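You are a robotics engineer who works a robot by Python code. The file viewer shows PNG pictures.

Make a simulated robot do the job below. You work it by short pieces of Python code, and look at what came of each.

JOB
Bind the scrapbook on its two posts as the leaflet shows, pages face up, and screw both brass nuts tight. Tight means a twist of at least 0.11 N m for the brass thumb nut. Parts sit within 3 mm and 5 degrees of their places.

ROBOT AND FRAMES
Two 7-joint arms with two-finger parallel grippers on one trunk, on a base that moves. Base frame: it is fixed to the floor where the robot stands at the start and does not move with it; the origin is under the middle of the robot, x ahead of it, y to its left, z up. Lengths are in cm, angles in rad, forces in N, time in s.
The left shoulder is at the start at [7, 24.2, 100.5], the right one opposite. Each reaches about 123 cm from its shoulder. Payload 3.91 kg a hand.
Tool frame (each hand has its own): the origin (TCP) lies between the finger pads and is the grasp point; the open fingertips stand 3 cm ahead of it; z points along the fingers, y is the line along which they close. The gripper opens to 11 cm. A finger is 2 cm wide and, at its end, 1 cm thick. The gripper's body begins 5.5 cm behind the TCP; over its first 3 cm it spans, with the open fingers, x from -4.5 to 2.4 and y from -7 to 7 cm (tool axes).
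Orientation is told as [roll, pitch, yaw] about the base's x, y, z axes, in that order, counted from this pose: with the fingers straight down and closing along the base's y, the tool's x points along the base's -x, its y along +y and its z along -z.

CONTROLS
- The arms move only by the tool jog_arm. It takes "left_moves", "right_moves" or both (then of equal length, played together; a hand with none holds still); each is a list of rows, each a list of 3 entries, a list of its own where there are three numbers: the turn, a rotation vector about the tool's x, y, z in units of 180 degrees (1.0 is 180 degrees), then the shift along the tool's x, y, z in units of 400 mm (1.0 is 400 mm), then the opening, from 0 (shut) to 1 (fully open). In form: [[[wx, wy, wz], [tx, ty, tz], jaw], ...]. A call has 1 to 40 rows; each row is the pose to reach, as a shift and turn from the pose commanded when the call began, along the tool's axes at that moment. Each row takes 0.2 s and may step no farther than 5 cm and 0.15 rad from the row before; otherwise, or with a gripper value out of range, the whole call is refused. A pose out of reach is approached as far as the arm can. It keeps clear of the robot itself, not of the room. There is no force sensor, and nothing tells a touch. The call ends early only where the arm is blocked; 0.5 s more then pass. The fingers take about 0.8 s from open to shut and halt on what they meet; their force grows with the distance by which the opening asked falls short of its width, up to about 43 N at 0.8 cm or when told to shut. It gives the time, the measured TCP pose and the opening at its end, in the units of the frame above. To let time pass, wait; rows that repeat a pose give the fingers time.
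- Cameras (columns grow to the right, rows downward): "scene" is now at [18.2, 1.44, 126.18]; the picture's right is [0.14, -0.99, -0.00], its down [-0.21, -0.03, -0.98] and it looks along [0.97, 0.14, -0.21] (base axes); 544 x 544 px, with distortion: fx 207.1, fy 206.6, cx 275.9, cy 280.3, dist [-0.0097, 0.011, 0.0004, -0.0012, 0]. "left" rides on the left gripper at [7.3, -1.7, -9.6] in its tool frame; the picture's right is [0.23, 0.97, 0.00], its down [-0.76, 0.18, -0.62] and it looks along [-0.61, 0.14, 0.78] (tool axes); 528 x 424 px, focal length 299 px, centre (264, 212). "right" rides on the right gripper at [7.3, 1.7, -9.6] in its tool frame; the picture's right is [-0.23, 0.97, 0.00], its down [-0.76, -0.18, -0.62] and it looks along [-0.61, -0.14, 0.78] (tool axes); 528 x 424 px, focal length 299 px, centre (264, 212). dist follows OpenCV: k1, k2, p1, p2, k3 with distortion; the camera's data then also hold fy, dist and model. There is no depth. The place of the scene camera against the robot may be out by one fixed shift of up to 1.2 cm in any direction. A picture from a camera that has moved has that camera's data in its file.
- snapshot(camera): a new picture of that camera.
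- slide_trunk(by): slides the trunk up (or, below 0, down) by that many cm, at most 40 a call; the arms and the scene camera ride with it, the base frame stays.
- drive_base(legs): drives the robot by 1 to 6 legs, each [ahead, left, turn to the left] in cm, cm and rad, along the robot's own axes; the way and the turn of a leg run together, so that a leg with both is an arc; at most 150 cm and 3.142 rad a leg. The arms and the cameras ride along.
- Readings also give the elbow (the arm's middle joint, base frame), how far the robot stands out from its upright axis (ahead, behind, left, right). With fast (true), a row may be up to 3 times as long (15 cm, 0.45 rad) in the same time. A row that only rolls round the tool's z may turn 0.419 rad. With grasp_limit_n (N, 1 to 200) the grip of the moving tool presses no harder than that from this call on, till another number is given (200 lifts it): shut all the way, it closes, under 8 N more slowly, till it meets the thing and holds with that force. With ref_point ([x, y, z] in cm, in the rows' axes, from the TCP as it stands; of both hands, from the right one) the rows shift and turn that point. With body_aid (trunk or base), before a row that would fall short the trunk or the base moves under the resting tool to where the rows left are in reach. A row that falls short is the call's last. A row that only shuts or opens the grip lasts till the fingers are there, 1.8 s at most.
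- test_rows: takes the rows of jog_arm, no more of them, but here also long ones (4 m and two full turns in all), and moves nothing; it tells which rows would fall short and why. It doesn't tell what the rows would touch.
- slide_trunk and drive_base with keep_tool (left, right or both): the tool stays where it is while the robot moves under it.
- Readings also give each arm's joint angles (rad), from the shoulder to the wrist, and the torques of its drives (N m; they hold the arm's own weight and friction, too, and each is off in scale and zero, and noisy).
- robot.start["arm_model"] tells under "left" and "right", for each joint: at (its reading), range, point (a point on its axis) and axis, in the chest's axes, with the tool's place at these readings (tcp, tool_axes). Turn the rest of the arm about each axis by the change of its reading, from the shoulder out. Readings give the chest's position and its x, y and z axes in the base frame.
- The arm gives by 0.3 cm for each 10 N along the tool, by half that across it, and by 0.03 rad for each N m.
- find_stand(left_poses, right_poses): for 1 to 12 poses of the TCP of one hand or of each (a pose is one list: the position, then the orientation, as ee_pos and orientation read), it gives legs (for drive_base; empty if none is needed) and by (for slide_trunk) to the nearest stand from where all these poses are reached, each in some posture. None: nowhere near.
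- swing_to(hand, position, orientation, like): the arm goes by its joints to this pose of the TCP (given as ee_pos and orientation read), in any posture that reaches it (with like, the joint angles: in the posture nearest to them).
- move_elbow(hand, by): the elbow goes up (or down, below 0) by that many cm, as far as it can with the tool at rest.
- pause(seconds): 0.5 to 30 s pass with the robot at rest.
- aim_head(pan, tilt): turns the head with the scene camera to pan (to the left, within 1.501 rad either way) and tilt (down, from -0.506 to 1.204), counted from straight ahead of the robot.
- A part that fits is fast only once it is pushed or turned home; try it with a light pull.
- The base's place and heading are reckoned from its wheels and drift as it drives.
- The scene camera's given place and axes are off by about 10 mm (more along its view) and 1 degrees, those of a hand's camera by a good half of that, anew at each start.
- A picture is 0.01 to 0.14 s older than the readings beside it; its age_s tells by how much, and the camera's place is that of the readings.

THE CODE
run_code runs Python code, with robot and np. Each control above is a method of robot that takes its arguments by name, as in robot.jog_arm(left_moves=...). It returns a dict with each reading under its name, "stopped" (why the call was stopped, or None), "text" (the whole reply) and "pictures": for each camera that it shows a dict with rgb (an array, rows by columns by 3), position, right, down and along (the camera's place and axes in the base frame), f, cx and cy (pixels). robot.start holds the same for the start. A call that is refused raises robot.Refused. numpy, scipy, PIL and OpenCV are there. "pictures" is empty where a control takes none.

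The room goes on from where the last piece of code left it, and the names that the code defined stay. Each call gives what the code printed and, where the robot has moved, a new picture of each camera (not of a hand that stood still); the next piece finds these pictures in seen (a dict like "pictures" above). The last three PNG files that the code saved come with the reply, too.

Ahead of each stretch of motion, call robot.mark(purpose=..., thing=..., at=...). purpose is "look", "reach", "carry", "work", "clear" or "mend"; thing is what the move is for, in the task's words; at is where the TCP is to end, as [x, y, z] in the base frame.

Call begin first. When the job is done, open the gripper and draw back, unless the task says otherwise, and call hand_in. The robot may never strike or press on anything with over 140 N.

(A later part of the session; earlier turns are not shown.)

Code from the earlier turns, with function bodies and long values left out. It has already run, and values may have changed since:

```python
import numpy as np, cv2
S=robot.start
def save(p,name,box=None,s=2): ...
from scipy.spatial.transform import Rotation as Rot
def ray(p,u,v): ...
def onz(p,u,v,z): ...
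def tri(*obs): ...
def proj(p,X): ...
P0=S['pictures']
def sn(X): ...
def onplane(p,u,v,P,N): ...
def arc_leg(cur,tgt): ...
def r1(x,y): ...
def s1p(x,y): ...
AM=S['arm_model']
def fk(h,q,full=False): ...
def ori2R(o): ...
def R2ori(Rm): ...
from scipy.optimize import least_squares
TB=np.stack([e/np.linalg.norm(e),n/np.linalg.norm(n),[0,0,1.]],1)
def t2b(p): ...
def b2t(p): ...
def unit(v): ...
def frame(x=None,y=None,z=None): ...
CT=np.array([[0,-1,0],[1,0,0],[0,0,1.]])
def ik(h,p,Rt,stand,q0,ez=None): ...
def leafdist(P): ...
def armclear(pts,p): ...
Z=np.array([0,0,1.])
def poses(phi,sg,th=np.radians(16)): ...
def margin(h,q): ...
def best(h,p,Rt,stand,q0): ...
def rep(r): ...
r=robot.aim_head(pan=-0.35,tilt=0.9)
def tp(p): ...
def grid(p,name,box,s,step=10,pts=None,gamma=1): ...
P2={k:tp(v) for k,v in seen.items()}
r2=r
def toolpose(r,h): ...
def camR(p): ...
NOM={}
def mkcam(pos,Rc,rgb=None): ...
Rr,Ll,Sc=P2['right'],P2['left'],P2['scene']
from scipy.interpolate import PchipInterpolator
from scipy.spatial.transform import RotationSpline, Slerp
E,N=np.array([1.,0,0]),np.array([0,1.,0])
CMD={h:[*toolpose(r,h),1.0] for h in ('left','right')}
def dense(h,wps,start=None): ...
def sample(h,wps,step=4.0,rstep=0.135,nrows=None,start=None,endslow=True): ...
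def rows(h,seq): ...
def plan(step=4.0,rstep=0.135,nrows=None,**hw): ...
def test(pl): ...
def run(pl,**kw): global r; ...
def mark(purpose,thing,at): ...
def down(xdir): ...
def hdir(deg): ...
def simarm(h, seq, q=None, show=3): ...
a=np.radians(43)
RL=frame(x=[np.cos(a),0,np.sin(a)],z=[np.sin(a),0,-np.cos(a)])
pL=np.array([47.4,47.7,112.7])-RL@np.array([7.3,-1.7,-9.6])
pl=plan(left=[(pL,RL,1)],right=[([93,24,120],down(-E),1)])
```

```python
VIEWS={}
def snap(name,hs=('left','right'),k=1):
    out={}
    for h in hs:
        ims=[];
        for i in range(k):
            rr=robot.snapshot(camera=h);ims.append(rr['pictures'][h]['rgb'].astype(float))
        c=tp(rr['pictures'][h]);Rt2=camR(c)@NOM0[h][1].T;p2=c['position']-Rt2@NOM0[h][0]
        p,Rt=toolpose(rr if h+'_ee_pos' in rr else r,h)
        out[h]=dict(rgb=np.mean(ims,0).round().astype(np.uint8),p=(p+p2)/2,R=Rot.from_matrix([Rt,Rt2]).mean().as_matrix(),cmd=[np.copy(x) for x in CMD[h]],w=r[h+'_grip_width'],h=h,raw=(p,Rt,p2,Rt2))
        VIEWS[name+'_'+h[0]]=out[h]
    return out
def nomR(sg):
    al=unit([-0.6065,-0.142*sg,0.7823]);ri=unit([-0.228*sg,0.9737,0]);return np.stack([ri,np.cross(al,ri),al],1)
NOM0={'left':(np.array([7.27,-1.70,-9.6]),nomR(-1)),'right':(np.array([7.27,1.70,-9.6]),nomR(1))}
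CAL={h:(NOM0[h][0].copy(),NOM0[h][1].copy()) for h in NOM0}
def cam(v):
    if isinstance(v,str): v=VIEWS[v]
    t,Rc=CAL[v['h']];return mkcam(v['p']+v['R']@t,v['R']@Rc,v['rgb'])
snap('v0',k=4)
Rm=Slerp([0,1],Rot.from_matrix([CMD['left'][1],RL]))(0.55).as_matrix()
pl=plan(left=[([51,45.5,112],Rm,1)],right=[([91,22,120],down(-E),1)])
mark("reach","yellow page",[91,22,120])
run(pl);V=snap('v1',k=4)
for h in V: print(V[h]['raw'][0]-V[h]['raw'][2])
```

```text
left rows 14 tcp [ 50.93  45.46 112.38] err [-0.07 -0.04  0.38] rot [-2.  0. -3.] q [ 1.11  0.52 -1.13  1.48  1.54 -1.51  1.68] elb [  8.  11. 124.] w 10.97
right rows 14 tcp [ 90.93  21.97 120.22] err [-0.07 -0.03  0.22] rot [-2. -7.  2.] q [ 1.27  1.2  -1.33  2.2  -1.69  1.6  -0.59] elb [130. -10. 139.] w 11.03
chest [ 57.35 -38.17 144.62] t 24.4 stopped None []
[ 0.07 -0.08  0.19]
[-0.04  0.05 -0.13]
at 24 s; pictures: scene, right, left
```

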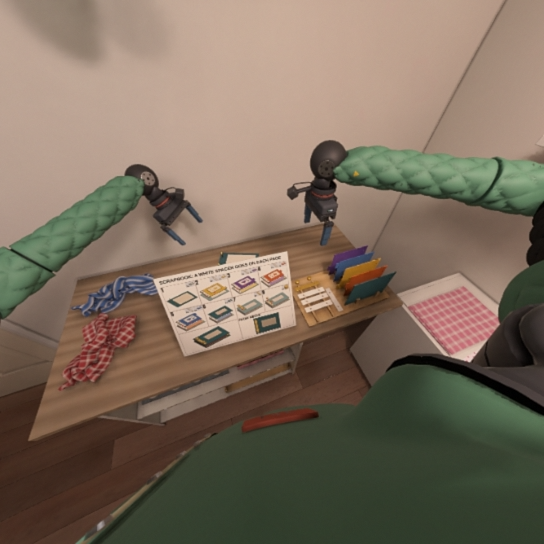

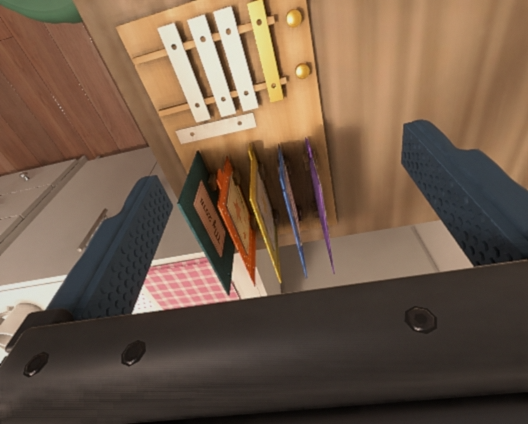

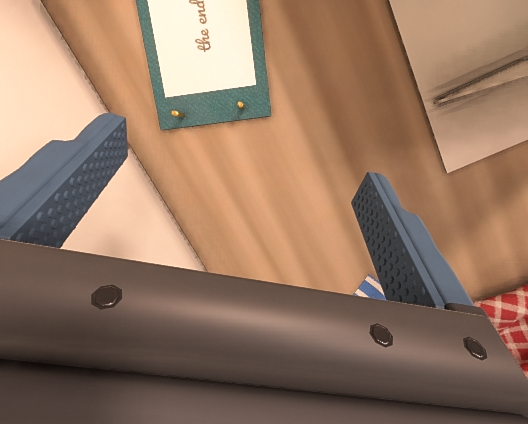

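```python
grid(VIEWS['v1_r'],'a.png',(110,0,330,150),6)
grid(VIEWS['v1_r'],'b.png',(165,130,345,305),6,gamma=0.8)
grid(VIEWS['v1_l'],'c.png',(145,65,285,140),9)
```

```text
at 24 s; pictures: a.png, b.png, c.png
```

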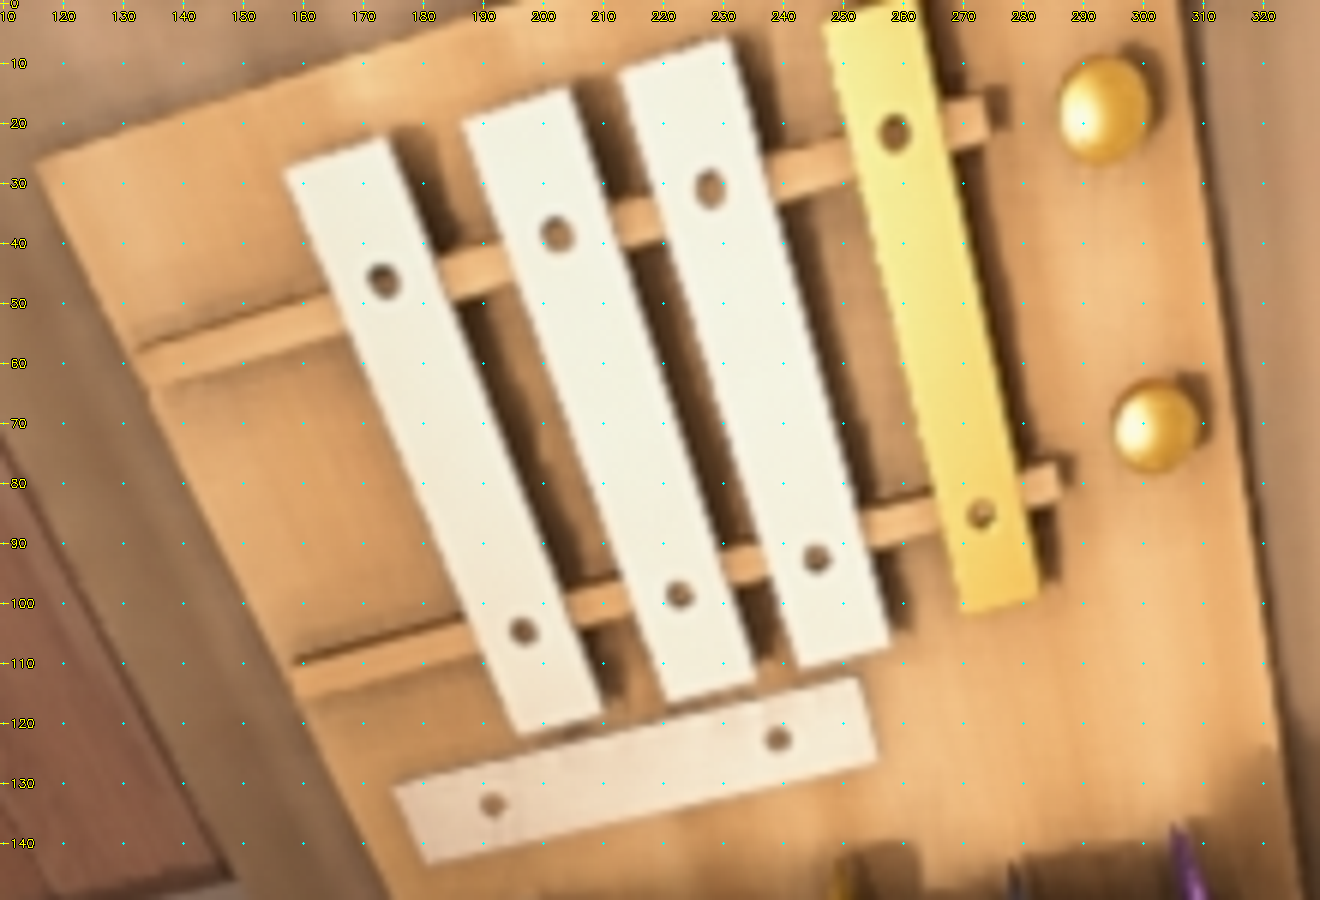

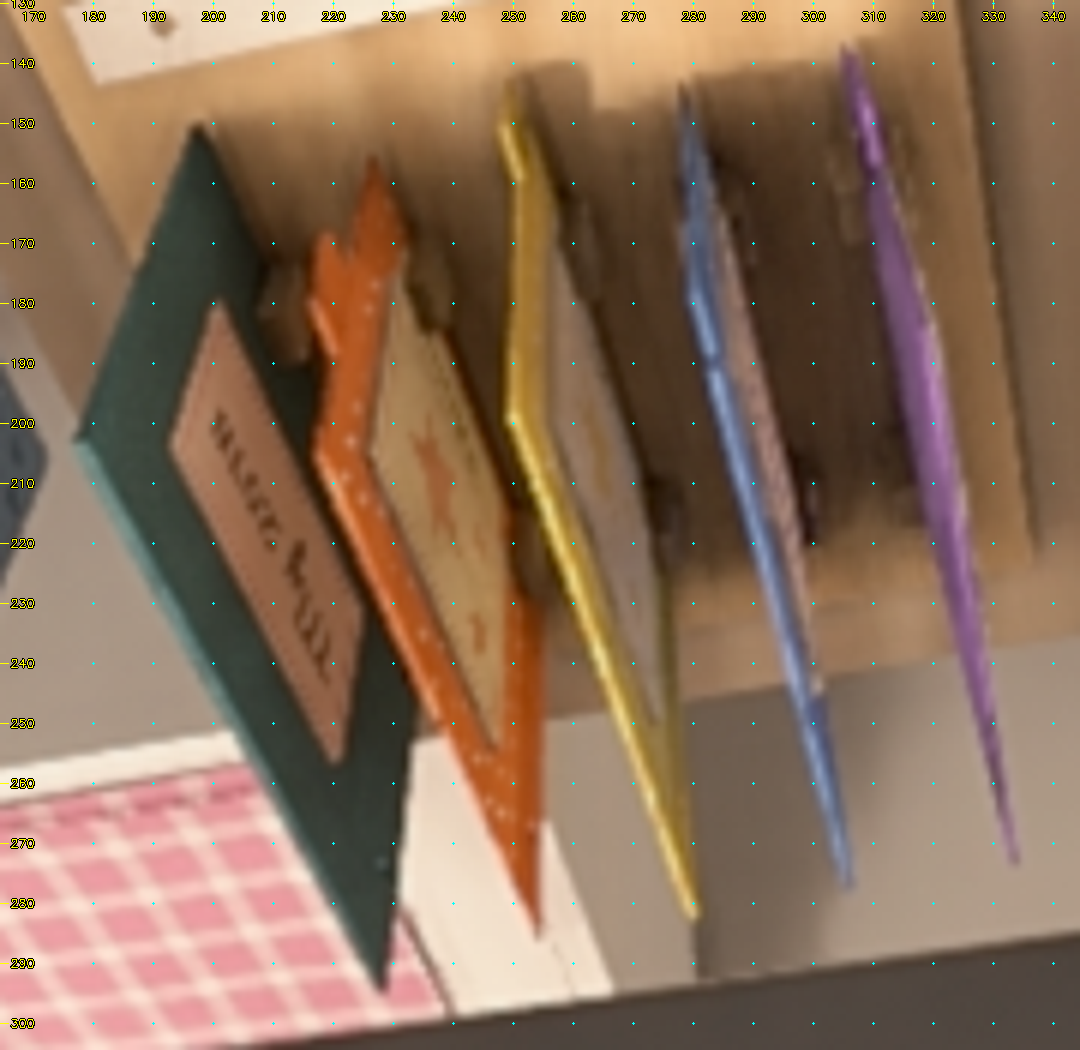

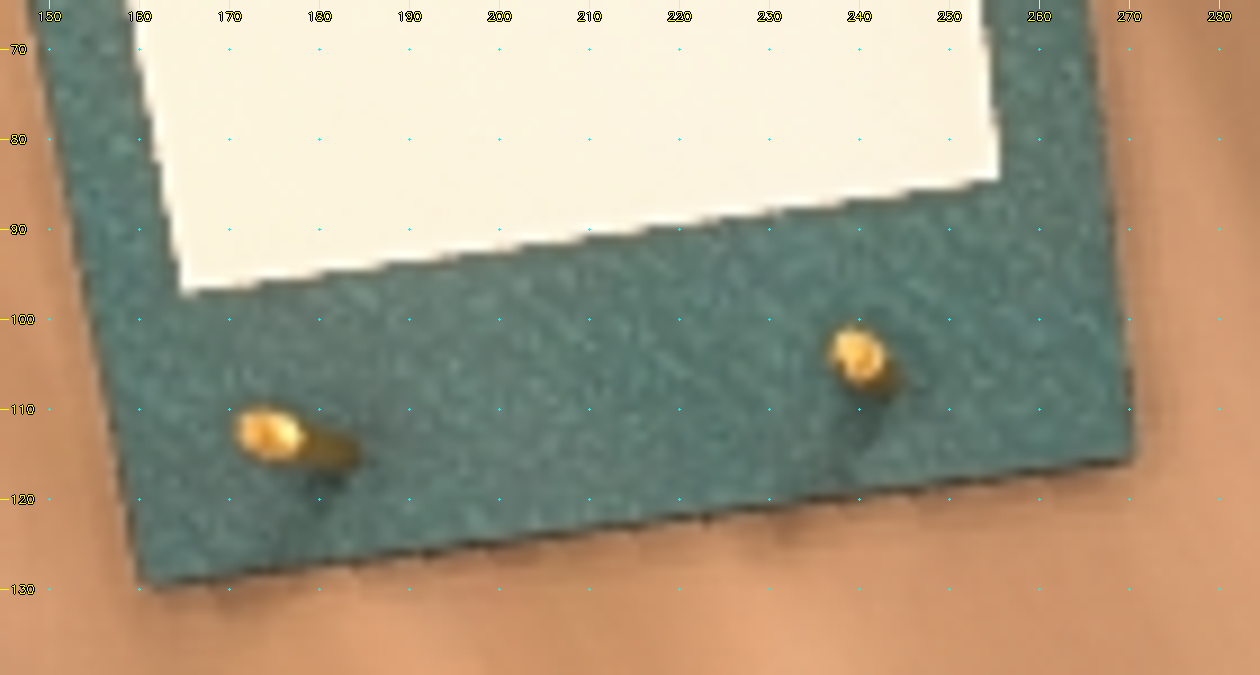

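```python
pl=plan(left=[(pL,RL,1)],right=[([94,21,114],down(hdir(80)),0.6)])
mark("reach","yellow page",[94,21,114])
run(pl);V=snap('v2',k=4)
grid(VIEWS['v2_r'],'a.png',(0,0,528,300),2.6,step=20)
grid(VIEWS['v2_l'],'c.png',(140,0,340,130),7)
```

```text
left rows 15 tcp [ 48.49  45.8  101.04] err [-0.12 -0.2   0.34] rot [ 5. -1.  4.] q [ 0.86  0.57 -1.01  1.45  1.59 -1.15  2.14] elb [  6.   4. 116.] w 10.97
right rows 15 tcp [ 93.96  20.85 114.19] err [-0.04 -0.15  0.19] rot [ 4. -1. -6.] q [ 1.14  1.25 -1.32  2.18 -1.78  1.51  1.11] elb [131. -13. 137.] w 6.62
chest [ 57.24 -38.33 144.71] t 27.8 stopped None []
at 28 s; pictures: scene, right, left, a.png, c.png
```

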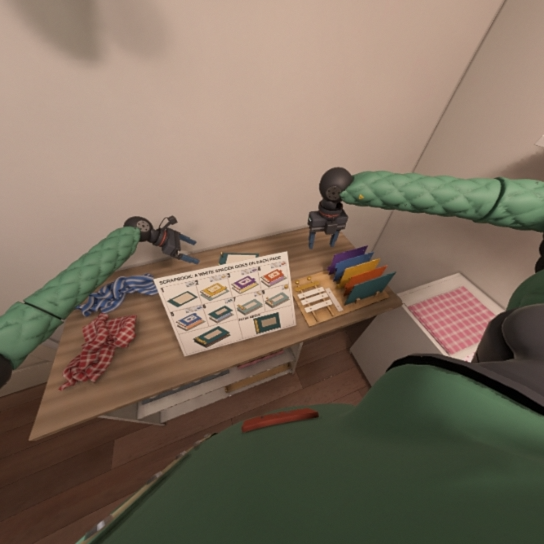

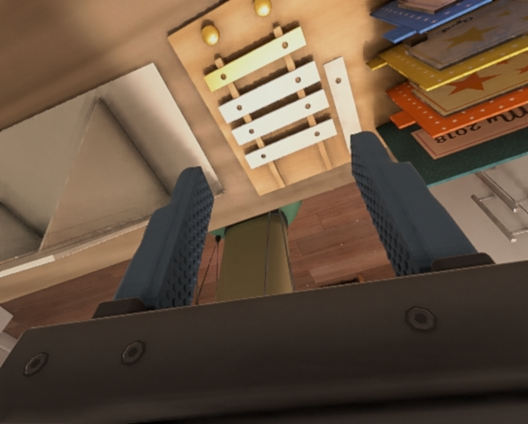

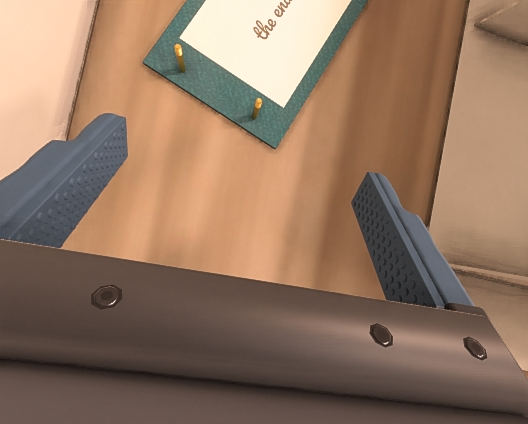

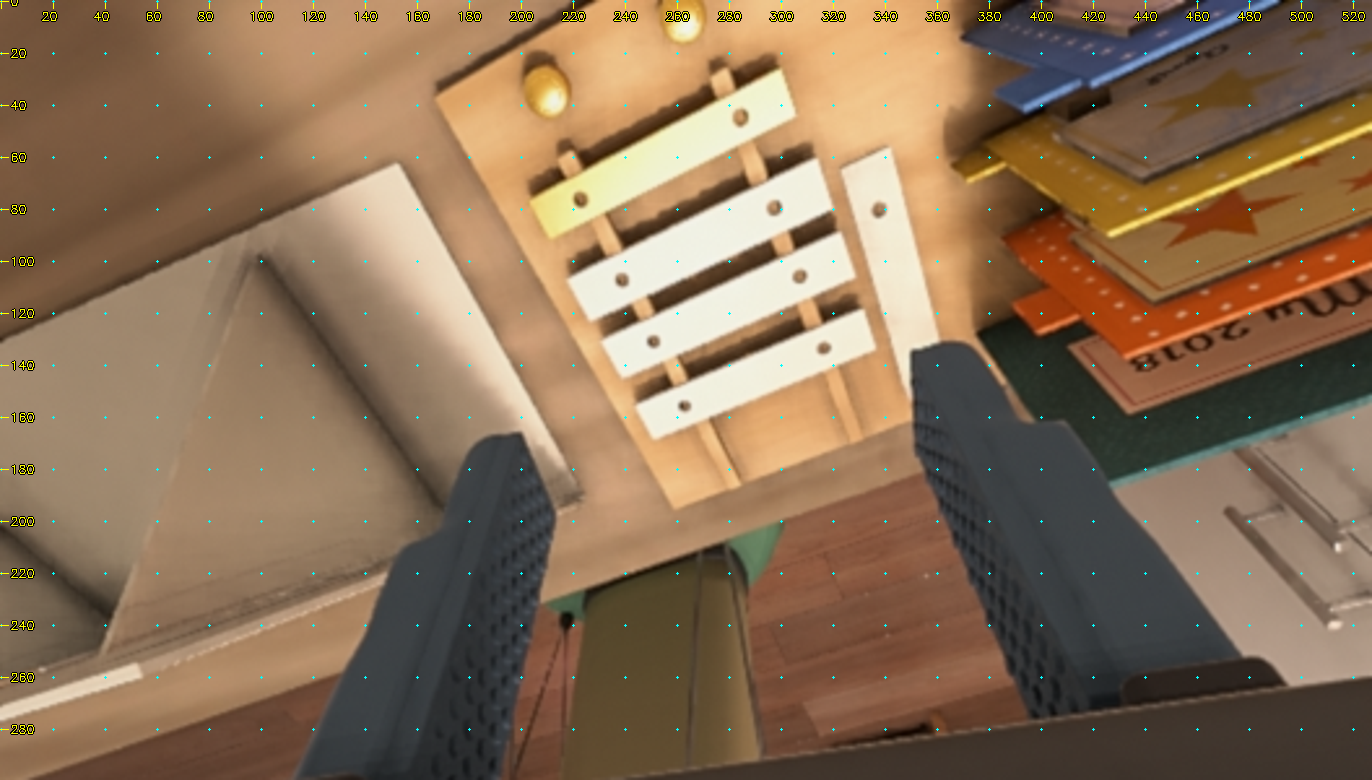

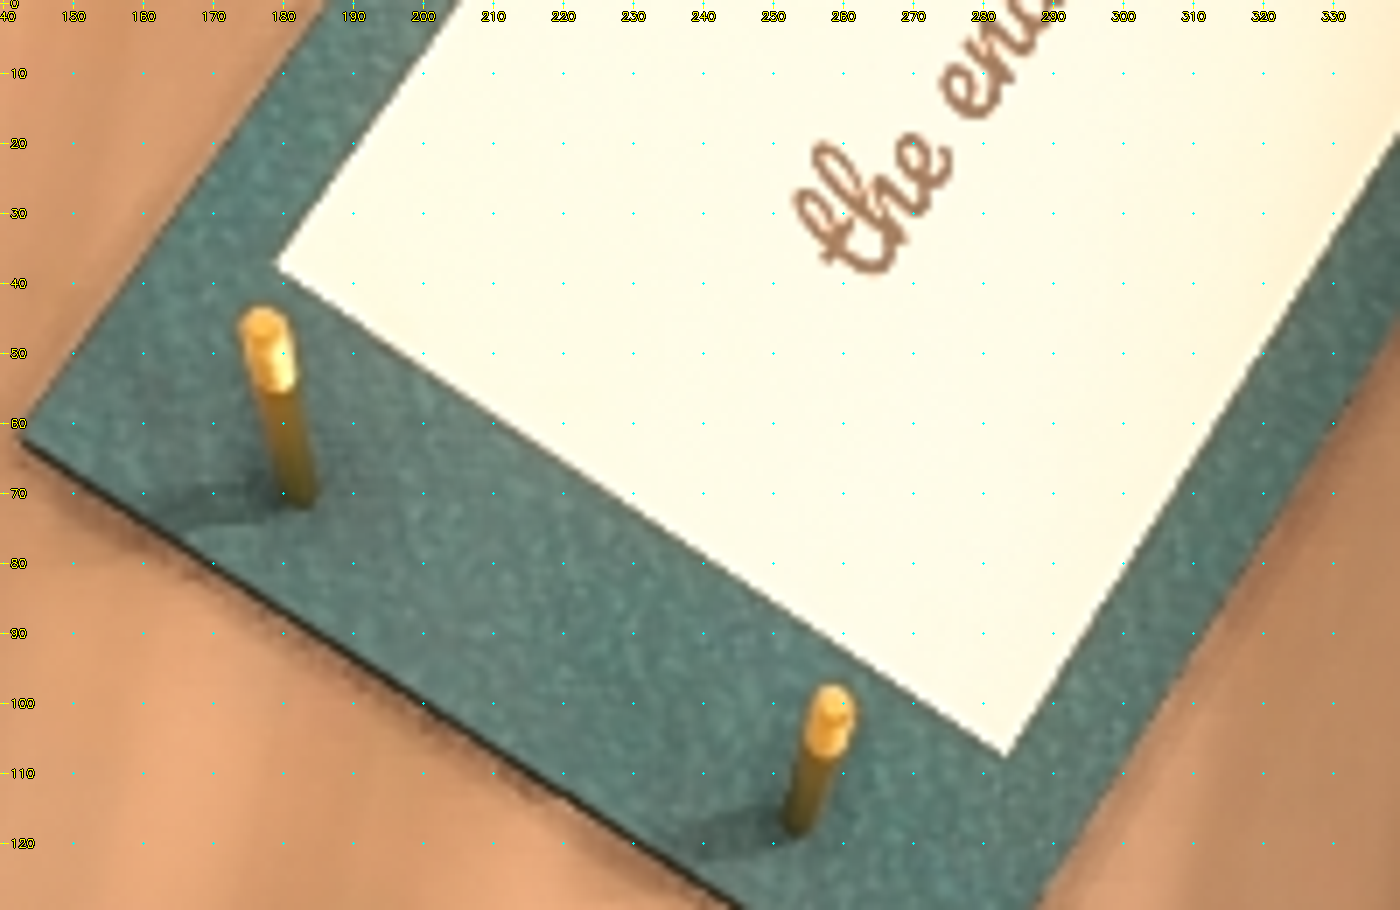

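```python
grid(VIEWS['v2_r'],'a.png',(355,0,528,195),6,gamma=0.8)
grid(VIEWS['v2_r'],'b.png',(160,0,370,215),5.5)
grid(VIEWS['v2_l'],'c.png',(230,85,330,160),10)
```

```text
at 28 s; pictures: a.png, b.png, c.png
```

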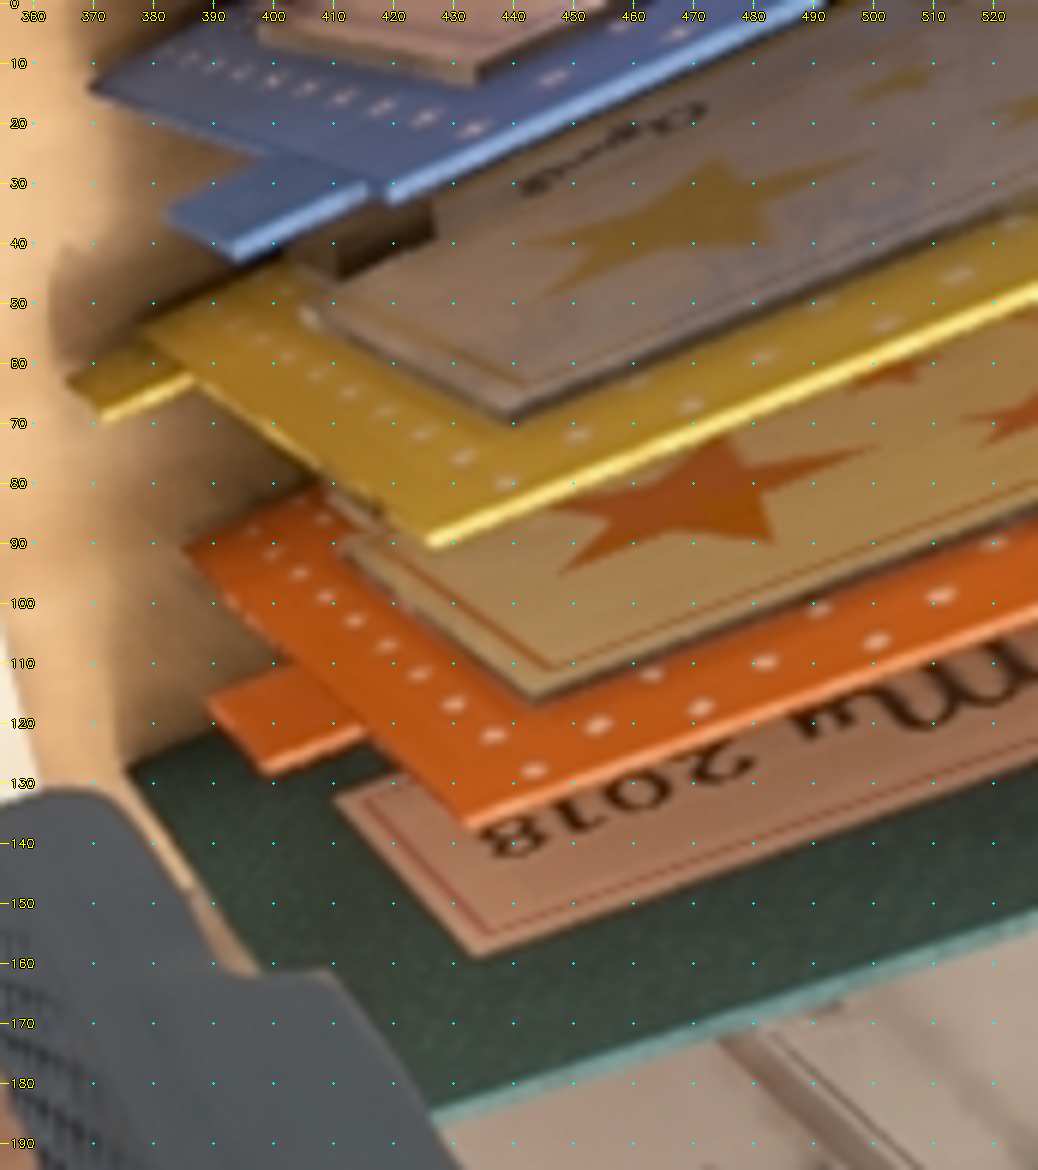

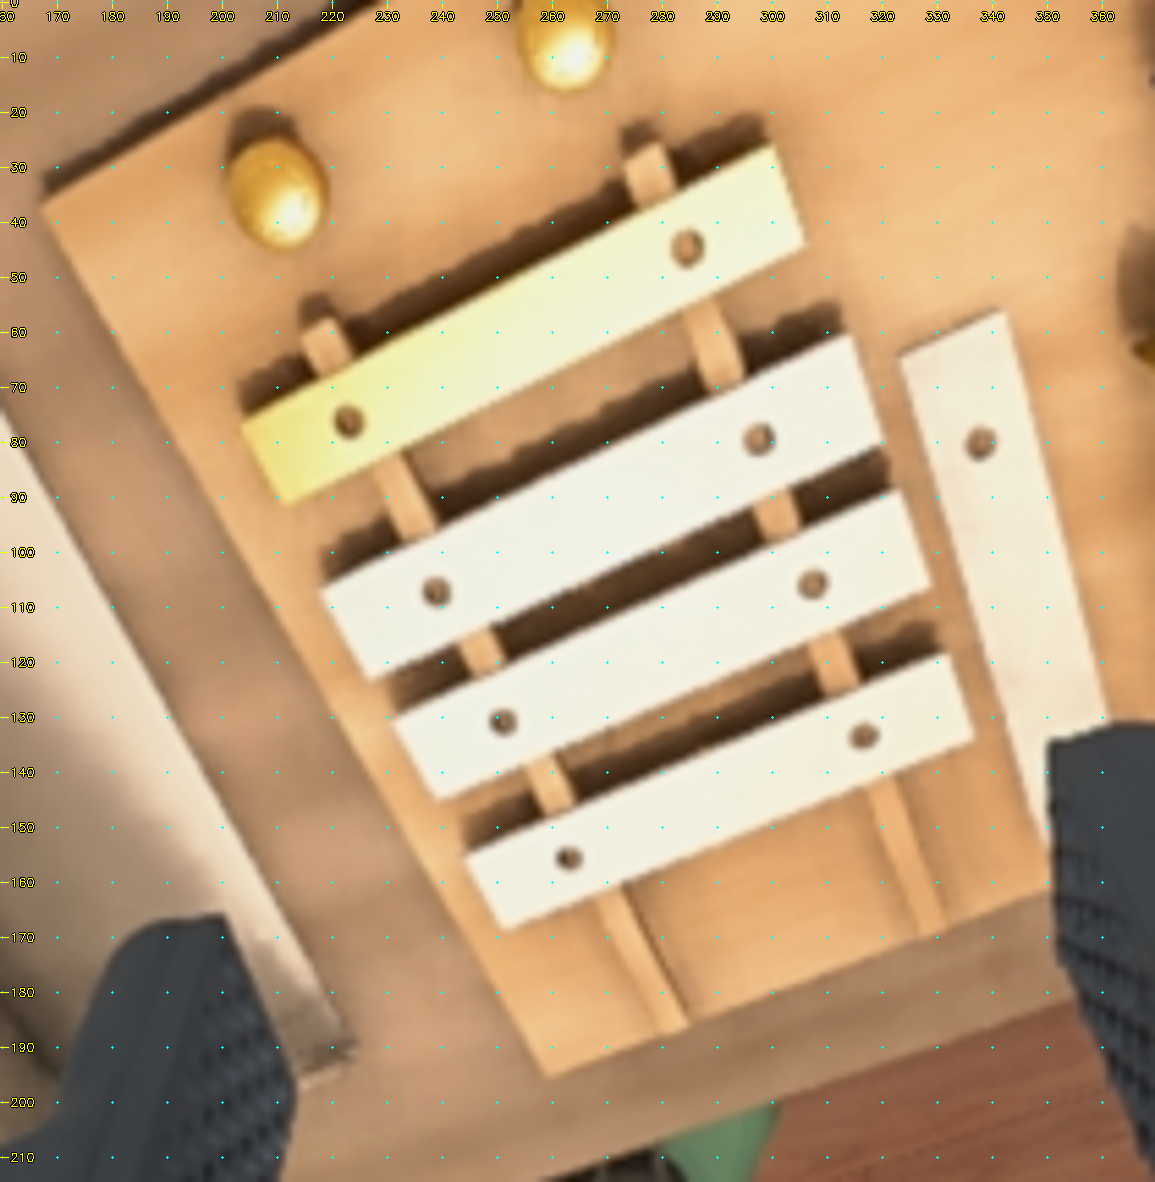

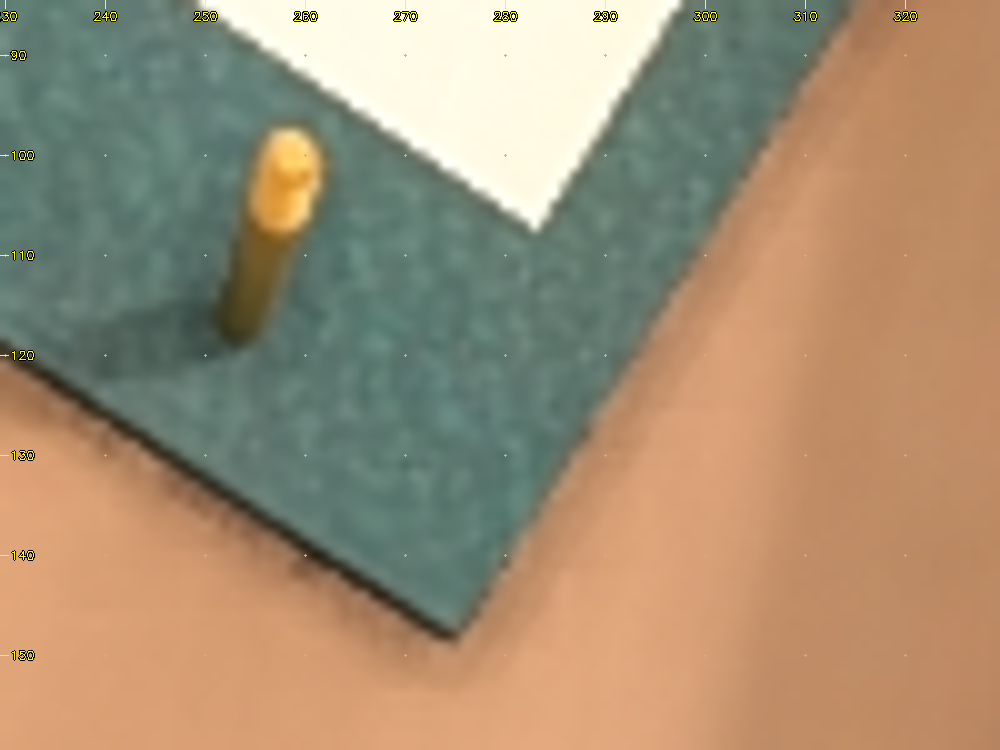

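```python
from scipy import ndimage as ndi
def hole(rgb,u,v,rad=5.5,ch=2,q=0.5):
    g=rgb[:,:,ch].astype(float) if ch is not None else rgb.mean(2)
    for it in range(3):
        k=4;ys,xs=np.mgrid[-rad:rad+.01:1/k,-rad:rad+.01:1/k]
        w=ndi.map_coordinates(g,[ys+v,xs+u],order=1,mode='nearest');d=np.hypot(xs,ys)
        bg=np.median(w[(d>rad-1)&(d<=rad)]);lo=np.percentile(w[d<rad*0.45],85)
        m=np.clip((bg-w)/(bg-lo),0,1);m=np.clip((m-0.3)/0.4,0,1)*(d<=rad)
        u+=(m*xs).sum()/m.sum();v+=(m*ys).sum()/m.sum()
    return np.array([u,v]),2*np.sqrt(m.sum()/k/k/np.pi)
OBS=[]
def ob(view,sig=0.5,**kw):
    global OBS
    for k,uv in kw.items():
        OBS=[o for o in OBS if (o[0],o[1])!=(view,k)];OBS.append((view,k,np.array(uv,float),sig))
ob('v0_r',C=(361.8,48.7),A=(479.7,67.8),D=(335.7,133.7),c=(368,60),a=(454,73.5),d=(345.7,128.3))
ob('v0_r',0.8,b1=(461.5,88.8),t1=(472,94),puTL=(92.5,28.5),trayRB=(33,70),puTab=(127,16))
ob('v0_l',B=(203,71.2),b=(185.7,49.2));ob('v0_l',0.8,b2=(204.3,47.8),t2=(201.6,51.7))
ob('v1_l',B=(159.8,129.3),A=(270.3,115.3),b=(164.7,97.3),a=(255.7,84.3));ob('v1_l',0.8,t2=(173,112.5),t1=(239.3,103.5),b2=(182.5,115),b1=(242.5,107))
ob('v2_l',B=(142.5,61.7),A=(275,147.8),b=(178.7,37.5),a=(283,107.8),t2=(176.6,46),t1=(258.6,99.8),b2=(182.3,70),b1=(253.2,117))
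h1=dict(s1a=(173.5,46.3),s1b=(196.8,104.7),s2a=(202.3,38.5),s2b=(222.7,98.7),s3a=(227.8,31),s3b=(245.5,92.5),bra=(258.5,21.5),brb=(273,85.3),s4b=(239.2,122.7))
h2=dict(s1a=(263,155.6),s1b=(316.6,133.4),s2a=(251.2,130.8),s2b=(307.4,105.7),s3a=(239,107),s3b=(297.6,79.3),bra=(223,76.3),brb=(284.6,44.5),s4b=(337.8,80.2))
for vw,hh in (('v1_r',h1),('v2_r',h2)):
    for k,uv in hh.items():
        c,d=hole(VIEWS[vw]['rgb'],*uv,ch=1);print(vw,k,c-uv,round(d,1));ob(vw,0.25,**{k:c})
ob('v1_r',0.6,trayLF=(115.3,26.3),yTL=(250,198.5),oTL=(217.2,205),oBL=(226.7,155.5),gBL=(198,149.7),blBL=(278.7,143.3),blTL=(283.7,190),puTL=(319.5,182),trayRB=(336.5,223),yTab=(248.5,149),oTab=(216.3,179.5),blTab=(280,177),puTab=(308,146))
ob('v2_r',0.6,trayLF=(259.5,195.5),yTL=(425.5,89.7),oTL=(432.3,137),oBL=(385,91),gBL=(375,127.7),blBL=(369.3,14),blTL=(418.8,32.2),yTab=(371.5,69),oTab=(398.5,127.7),blTab=(393,42))
ob('v1_r',1,nut1=(293.5,18));ob('v2_r',1,nut1=(210,34.6))
FING=[('right',11.03,(1,-1),(156,174.5)),('right',11.03,(-1,-1),(173,206)),('right',11.03,(1,1),(403,123)),('right',11.03,(-1,1),(401,163)),
('right',6.62,(1,-1),(200.5,165.7)),('right',6.62,(-1,-1),(213.8,198.5)),('right',6.62,(1,1),(350,134.5)),('right',6.62,(-1,1),(352,174)),
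('left',10.97,(1,-1),(125,116.5)),('left',10.97,(-1,-1),(127.3,155.3)),('left',10.97,(1,1),(367.3,171.3)),('left',10.97,(-1,1),(350.5,202.5))]
FOC={'left':299.3,'right':299.3};LM={};VP={}
def pj(pos,Rc,X,f):
    c=(np.atleast_2d(X)-pos)@Rc;return np.stack([263.5+f*c[:,0]/c[:,2],211.5+f*c[:,1]/c[:,2]],1)
def cam(v,adj=True):
    nm=v if isinstance(v,str) else None
    if nm: v=VIEWS[v]
    p,Rt=VP[nm] if (adj and nm in VP) else (v['p'],v['R'])
    t,Rc=CAL[v['h']];c=mkcam(p+Rt@t,Rt@Rc,v['rgb']);c['f']=FOC[v['h']];return c
def BA(extra=None,fsig=0.3,verbose=True):
    global FG
    names=sorted({o[1] for o in OBS});vs=sorted({o[0] for o in OBS})
    for k in names:
        if k not in LM:
            oo=[(cam(o[0]),*o[2]) for o in OBS if o[1]==k]
            LM[k]=tri(*oo)[0] if len(oo)>1 else onz(*oo[0],89)
    x0=np.r_[np.zeros(17+6*len(vs)),np.concatenate([LM[k] for k in names])]
    byv={v:[o for o in OBS if o[0]==v] for v in vs}
    def unpack(x):
        cal={h:(NOM0[h][0]+x[7*i:7*i+3],NOM0[h][1]@Rot.from_rotvec(x[7*i+3:7*i+6]).as_matrix(),299.3+x[7*i+6]) for i,h in enumerate(('left','right'))}
        vp={v:(VIEWS[v]['p']+x[17+6*i:20+6*i],Rot.from_rotvec(x[20+6*i:23+6*i]).as_matrix()@VIEWS[v]['R']) for i,v in enumerate(vs)}
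        X=x[17+6*len(vs):].reshape(-1,3);return cal,vp,dict(zip(names,X)),np.array([1,0,3.])+x[14:17]
    def f(x,parts=False):
        cal,vp,X,fg=unpack(x);res=[];pr={}
        for v in vs:
            t,Rc,fo=cal[VIEWS[v]['h']];p,Rt=vp[v];oo=byv[v]
            d=pj(p+Rt@t,Rt@Rc,[X[o[1]] for o in oo],fo)-np.array([o[2] for o in oo]);pr[v]=d
            res.append((d/np.array([o[3] for o in oo])[:,None]).ravel())
        pr['fing']=np.array([pj(*cal[h][:2],[sx*fg[0],sy*(w/2+fg[1]),fg[2]],cal[h][2])[0]-uv for h,w,(sx,sy),uv in FING]);res.append(pr['fing'].ravel()/0.7)
        res.append(x[:14]/np.tile([.5,.5,.5,.012,.012,.012,fsig],2));res.append(x[14:17]/[.1,.1,.3])
        res.append((x[17:17+6*len(vs)].reshape(-1,6)/[.06,.06,.06,.002,.002,.002]).ravel())
        res.append((x[17+6*len(vs):]-x0[17+6*len(vs):])/50)
        if extra: res.append(np.array(extra(X)))
        return pr if parts else np.concatenate(res)
    s=least_squares(f,x0,loss='soft_l1',f_scale=2,x_scale='jac');cal,vp,X,FG=unpack(s.x)
    for h in cal: CAL[h]=cal[h][:2];FOC[h]=cal[h][2]
    VP.update(vp);LM.update(X)
    sd=np.sqrt(np.diag(np.linalg.inv(s.jac.T@s.jac)))
    if verbose:
        print('cost',round(s.cost,1),'n',len(s.fun)-len(s.x))
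        for i,h in enumerate(('left','right')): print(h,s.x[7*i:7*i+3],(1000*s.x[7*i+3:7*i+6]).round(1),s.x[7*i+6].round(1),'sd',sd[7*i:7*i+3],(1000*sd[7*i+3:7*i+6]).round(1))
        print('finger',FG,sd[14:17])
        pr=f(s.x,True)
        for i,v in enumerate(vs): print(v,'rms',np.sqrt((pr[v]**2).mean()).round(2),s.x[17+6*i:20+6*i],(1000*s.x[20+6*i:23+6*i]).round(1),[(o[1],d.round(1).tolist()) for o,d in zip(byv[v],pr[v]) if np.abs(d).max()>1.2])
        print('fing rms',np.sqrt((pr['fing']**2).mean()).round(2))
def ex(X):
    o=[(X[k][2]-X['A'][2])/0.02 for k in ('B','C','D','a','b','c','d','b1','b2')]
    o+=list((X['t1']-X['b1']-X['t2']+X['b2'])/0.02)+list((X['t1']-X['b1'])[:2]/0.02)
    o+=list((X['A']+X['D']-X['B']-X['C'])[:2]/0.03)+list((X['a']+X['d']-X['b']-X['c'])[:2]/0.03)
    o+=[(X['B']-X['A'])@(X['C']-X['A'])/18/0.03]
    dp=np.linalg.norm(X['t1']-X['t2'])
    for k in ('s1','s2','s3','br'): o+=[(np.linalg.norm(X[k+'a']-X[k+'b'])-dp)/0.02,(X[k+'a'][2]-X[k+'b'][2])/0.02]
    o+=[(X['s1a'][2]-X['s2a'][2])/0.02,(X['s3a'][2]-X['s2a'][2])/0.02]
    return o
BA(ex)
for k in sorted(LM): print(k,LM[k])
print(np.linalg.norm(LM['t1']-LM['t2']),np.linalg.norm(LM['A']-LM['B']),np.linalg.norm(LM['A']-LM['C']))
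```

```text
v1_r s1a [-0.01  0.06] 6.0
v1_r s1b [-0.02  0.14] 5.5
v1_r s2a [0.06 0.11] 6.1
v1_r s2b [0.1  0.08] 5.5
v1_r s3a [0.08 0.03] 6.2
v1_r s3b [0.2  0.25] 5.5
v1_r bra [0.17 0.23] 6.1
v1_r brb [0.05 0.02] 5.6
v1_r s4b [-0.07 -0.07] 5.4
v2_r s1a [-0.02  0.18] 5.4
v2_r s1b [0.01 0.1 ] 5.6
v2_r s2a [-0.18  0.14] 5.6
v2_r s2b [-0.01  0.2 ] 5.8
v2_r s3a [-0.07  0.3 ] 5.8
v2_r s3b [0.06 0.28] 6.2
v2_r bra [-0.05  0.07] 6.1
v2_r brb [0.02 0.28] 6.8
v2_r s4b [0.   0.14] 6.1
cost 19.4 n 201
left [-0.28  0.73  0.05] [ -2.4   3.6 -11.6] -0.0 sd [0.08 0.07 0.2 ] [3.2 4.2 2.4]
right [-0.17 -0.63  0.39] [-5.7 -1.3 -3.7] 0.0 sd [0.08 0.04 0.21] [2.7 2.5 2. ]
finger [0.96 0.07 2.82] [0.01 0.04 0.2 ]
v0_l rms 0.41 [-0.01  0.   -0.  ] [-0.1  0.5  0. ] []
v0_r rms 0.43 [ 0.    0.03 -0.01] [ 0.2 -0.2 -0.1] []
v1_l rms 0.22 [0.01 0.01 0.01] [ 0.2 -0.2  0.4] []
v1_r rms 0.24 [-0.   -0.03 -0.02] [ 0.1  0.3 -0.7] []
v2_l rms 0.2 [-0.   -0.02  0.  ] [ 0.1 -0.  -0.1] []
v2_r rms 0.14 [0.01 0.01 0.03] [-0.4 -0.2  0.4] []
fing rms 0.41
A [55.42 43.04 86.35]
B [60.26 55.85 86.35]
C [73.35 36.26 86.35]
D [78.19 49.07 86.35]
a [59.28 42.98 86.35]
b [63.21 53.35 86.35]
b1 [57.79 45.53 86.35]
b2 [60.4  52.47 86.35]
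blBL [104.69  20.37  87.17]
blTL [104.67  20.5   99.76]
blTab [103.17  20.39  99.07]
bra [88.43 21.15 88.12]
brb [95.84 21.34 88.12]
c [72.45 38.06 86.35]
d [76.39 48.44 86.35]
gBL [103.06   7.82  86.93]
nut1 [89.04 25.21 87.71]
oBL [104.95  11.96  87.06]
oTL [104.97  12.04  99.8 ]
oTab [103.38  12.    96.32]
puTL [105.3   24.88  98.52]
puTab [103.81  24.59  91.53]
s1a [88.61 10.35 88.11]
s1b [96.01 10.55 88.11]
s2a [88.61 14.1  88.11]
s2b [96.03 14.3  88.11]
s3a [88.54 17.35 88.11]
s3b [95.95 17.54 88.11]
s4b [100.14  15.37  87.19]
t1 [57.79 45.53 89.84]
t2 [60.4  52.47 89.84]
trayLF [85.15  3.8  86.7 ]
trayRB [124.07  27.99  86.07]
yTL [104.71  16.39 100.  ]
yTab [103.34  16.    89.79]
7.410409795591308 13.694530202319006 19.169846898764213
at 28 s; pictures: none, as the robot has not moved
```

```python
for v,uv in (('v2_l',(98,1)),('v2_l',(66,138)),('v1_l',(42,1)),('v1_l',(207,270)),('v0_r',(175,216)),('v0_r',(400,174)),('v0_l',(60,60)),('v0_l',(520,173))): print(v,onz(cam(v),*uv,86.1))
print('leaf foot',onz(cam('v2_r'),153,63,86.2),onz(cam('v2_r'),223,192,86.2),onz(cam('v1_l'),449,171,86.2))
for k,uv in dict(y=(280.3,282.5),o=(254.3,286),bl=(306,277.5),pu=(333.7,273.5)).items():
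    print(k,onz(cam('v1_r'),*uv,99.8))
print('g',onplane(cam('v1_r'),177,202.5,LM['gBL'],E),onz(cam('v1_r'),228.3,295,100.6))
print('s4',[onz(cam('v1_r'),*uv,LM['s4b'][2]) for uv in ((191.6,133.6),(174.8,130.5),(180.5,143.7),(252.3,112),(256,126.3))])
print('s1',[onz(cam('v2_r'),*uv,88.11) for uv in ((244,155),(251.5,169),(332,118),(336.8,133.7))])
print('br',[onz(cam('v2_r'),*uv,88.11) for uv in ((203.5,76.7),(212,92),(300,25.5),(306,44))])
grid(VIEWS['v2_l'],'a.png',(0,0,140,150),6)
sv=np.mean([robot.snapshot(camera='scene')['pictures']['scene']['rgb'] for i in range(4)],0).astype(np.uint8)
grid(sv,'b.png',(115,155,365,275),5.5,gamma=0.7)
```

```text
v2_l [64.69 60.58 86.1 ]
v2_l [52.33 60.41 86.1 ]
v1_l [78.89 60.56 86.1 ]
v1_l [41.41 60.11 86.1 ]
v0_r [114.11  60.93  86.1 ]
v0_r [66.36 60.52 86.1 ]
v0_l [82.16 59.77 86.1 ]
v0_l [-3.07 59.36 86.1 ]
leaf foot [81.34 25.22 86.2 ] [80.19  6.2  86.2 ] [39.54 26.82 86.2 ]
y [122.01  16.79  99.8 ]
o [121.98  12.56  99.8 ]
bl [121.66  20.93  99.8 ]
pu [121.63  25.2   99.8 ]
g [103.06   7.6  100.48] [122.31   8.19 100.6 ]
s4 [array([100.2 ,   7.94,  87.19]), array([99.18,  5.67, 87.19]), array([101.38,   5.65,  87.19]), array([99.04, 17.65, 87.19]), array([101.24,  17.65,  87.19])]
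s1 [array([86.37, 11.44, 88.11]), array([86.38,  9.13, 88.11]), array([98.3 , 11.74, 88.11]), array([98.32,  9.54, 88.11])]
br [array([86.43, 21.96, 88.11]), array([86.48, 20.14, 88.11]), array([97.87, 22.33, 88.11]), array([97.91, 20.52, 88.11])]
at 28 s; pictures: a.png, b.png
```

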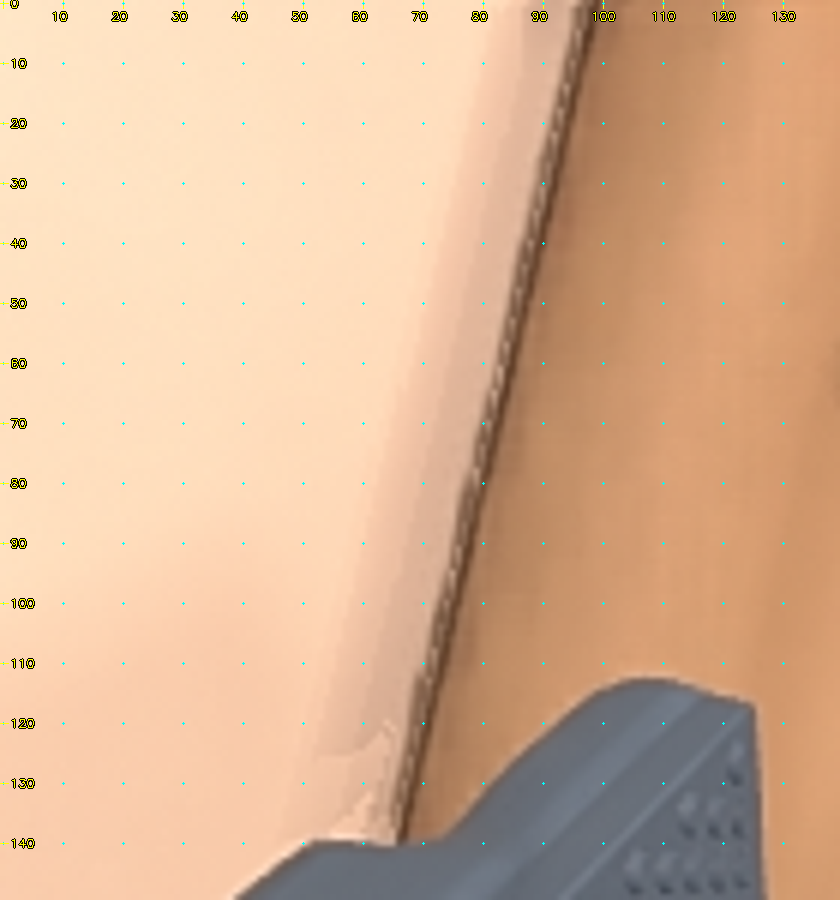

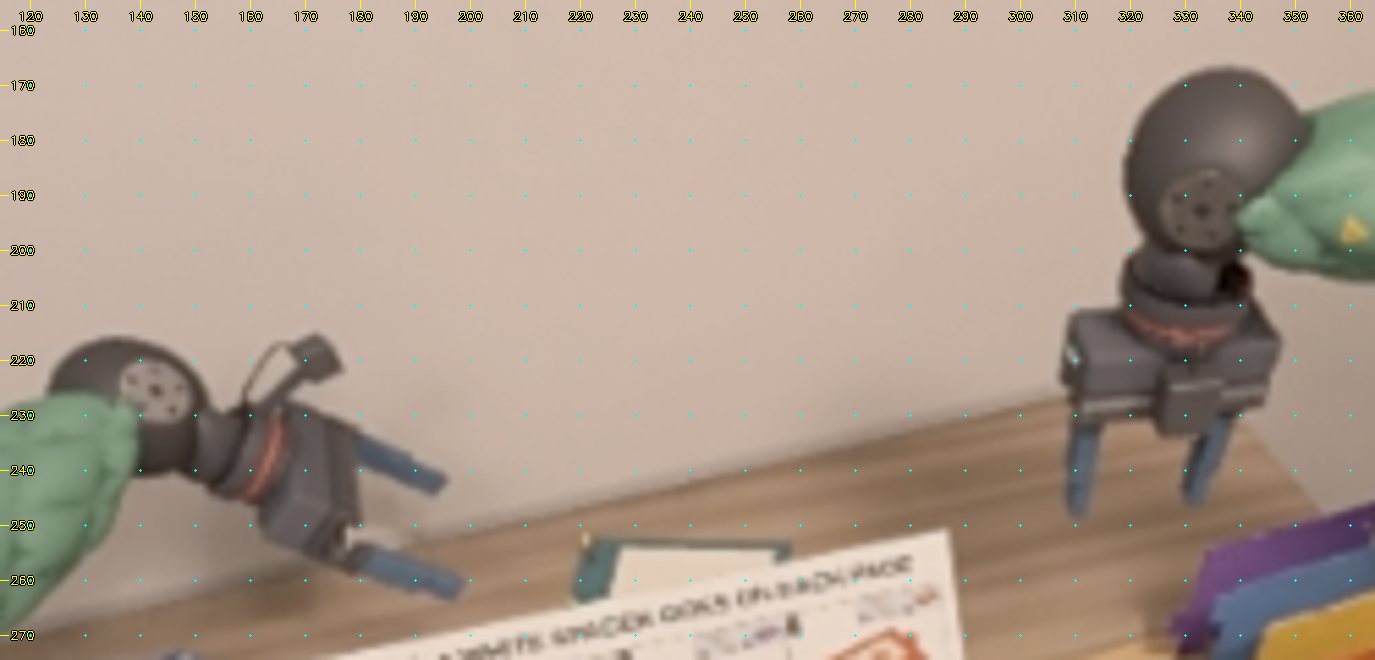

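```python
def leafdist(P):
    P=np.atleast_2d(P);a=np.array([38.6,8.0,86.2]);U=np.array([41.8,-1.8,0]);V=np.array([0.6,13.3,28.])
    u=np.clip((P-a)@U/(U@U),0,1);v=np.clip((P-a)@V/(V@V),0,1)
    return np.linalg.norm(P-a-u[:,None]*U-v[:,None]*V,axis=1)
def armclear(pts,p):
    k=np.linspace(0,1,25)[:,None]
    Q=np.vstack([pts[3]+k*(pts[5]-pts[3]),(pts[5]+k*(p-pts[5]))[:10]])
    lo,hi=np.array([103,7.5,86]),np.array([122.5,25.3,100.6])
    rk=np.linalg.norm(np.maximum(0,np.maximum(lo-Q,Q-hi)),axis=1).min()
    return round(leafdist(Q).min(),1),round(rk,1)
PHI=np.radians(35);er=hdir(1.4)
def pickR(phi): return frame(x=np.sin(phi)*er+np.cos(phi)*Z,z=np.cos(phi)*er-np.sin(phi)*Z)
RP=pickR(PHI)
g=np.array([105.7,16.42,97.6])
pl=plan(right=[(g+[0,0,7.5],RP,0.24)])
print(test(pl))
pl2=plan(right=[(g+[0,0,7.5],RP,0.24),(g,RP,0.24)]);print(test(pl2));q=simarm('right',pl2['right'])
```

```text
every row is in reach
every row is in reach
0 [ 94.9  20.6 114. ] res 0.0 [ 1.13  1.26 -1.33  2.2  -1.81  1.52  1.15] elb [132. -13. 137.] wr [ 94.  20. 133.] [17.9, 26.6]
3 [ 99.4  18.9 113.3] res 0.0 [ 1.11  1.32 -1.36  2.27 -2.06  1.58  1.49] elb [133. -16. 138.] wr [ 95.  16. 132.] [18.9, 25.0]
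6 [102.8  17.6 111.7] res 0.0 [ 1.06  1.33 -1.4   2.3  -2.3   1.72  1.82] elb [133. -16. 137.] wr [ 94.  14. 128.] [18.5, 22.1]
9 [104.9  16.7 109. ] res 0.0 [ 1.01  1.27 -1.44  2.26 -2.48  1.91  2.16] elb [132. -14. 134.] wr [ 92.  14. 123.] [15.3, 18.1]
12 [105.7  16.4 105.2] res 0.0 [ 1.37  1.15 -1.98  2.16 -2.41  2.01  2.65] elb [129.  -7. 138.] wr [ 90.  16. 116.] [10.1, 13.4]
15 [105.7  16.4  97.6] res 0.0 [ 1.28  1.08 -2.01  2.06 -2.46  1.93  2.73] elb [127.  -4. 135.] wr [ 90.  16. 108.] [9.3, 8.0]
at 28 s; pictures: scene
```

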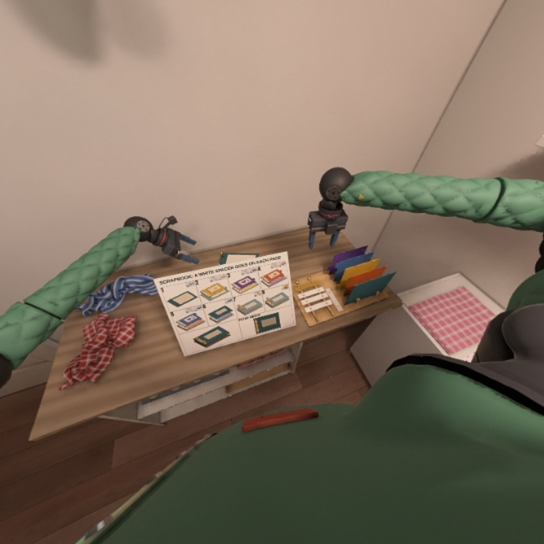

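```python
print('photo corner',onplane(cam('v2_r'),440,67,np.array([106,16.75,99]),N),onplane(cam('v2_r'),405,51,np.array([106,16.55,99]),N))
PHI=np.radians(33);RP=pickR(PHI)
g=np.array([105.5,16.40,95.7])
pre=g+[-0.5,0,8.5]
pl2=plan(right=[(pre,pickR(np.radians(46)),0.24),(g,RP,0.24)]);print(test(pl2));q=simarm('right',pl2['right'])
pl=plan(right=[(pre,pickR(np.radians(46)),0.24)])
mark("reach","yellow page",pre)
run(pl);V=snap('v3',('right',),k=4)
grid(VIEWS['v3_r'],'a.png',(100,0,440,300),3.6)
```

```text
photo corner [106.67  16.75  97.82] [106.57  16.55  90.47]
every row is in reach
0 [ 94.8  20.6 114. ] res 0.0 [ 1.13  1.26 -1.33  2.19 -1.81  1.52  1.16] elb [132. -13. 137.] wr [ 94.  20. 133.] [17.8, 26.7]
3 [ 98.6  18.8 113.2] res 0.0 [ 1.11  1.32 -1.35  2.26 -2.01  1.57  1.51] elb [133. -15. 137.] wr [ 95.  17. 132.] [18.6, 25.0]
6 [101.6  17.5 111.2] res 0.0 [ 1.06  1.32 -1.38  2.28 -2.21  1.68  1.86] elb [133. -16. 137.] wr [ 94.  15. 128.] [18.1, 22.2]
9 [103.8  16.6 108. ] res 0.0 [ 1.    1.28 -1.42  2.25 -2.36  1.83  2.21] elb [132. -15. 135.] wr [ 93.  15. 123.] [15.9, 18.1]
12 [105.1  16.4 103.3] res 0.0 [ 0.94  1.19 -1.46  2.16 -2.48  1.99  2.52] elb [130. -12. 131.] wr [ 91.  16. 116.] [11.2, 12.7]
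15 [105.5  16.4  95.7] res 0.0 [ 1.06  1.08 -1.79  2.03 -2.57  2.01  2.66] elb [127.  -7. 130.] wr [ 90.  16. 106.] [8.8, 7.6]
right rows 13 tcp [104.93  16.32 104.45] err [-0.07 -0.08  0.25] rot [-1. -3. -3.] q [ 0.97  1.21 -1.45  2.17 -2.44  1.97  2.52] elb [130. -14. 132.] w 2.6
chest [ 57.23 -38.34 144.67] t 30.9 stopped None []
at 31 s; pictures: scene, right, a.png
```

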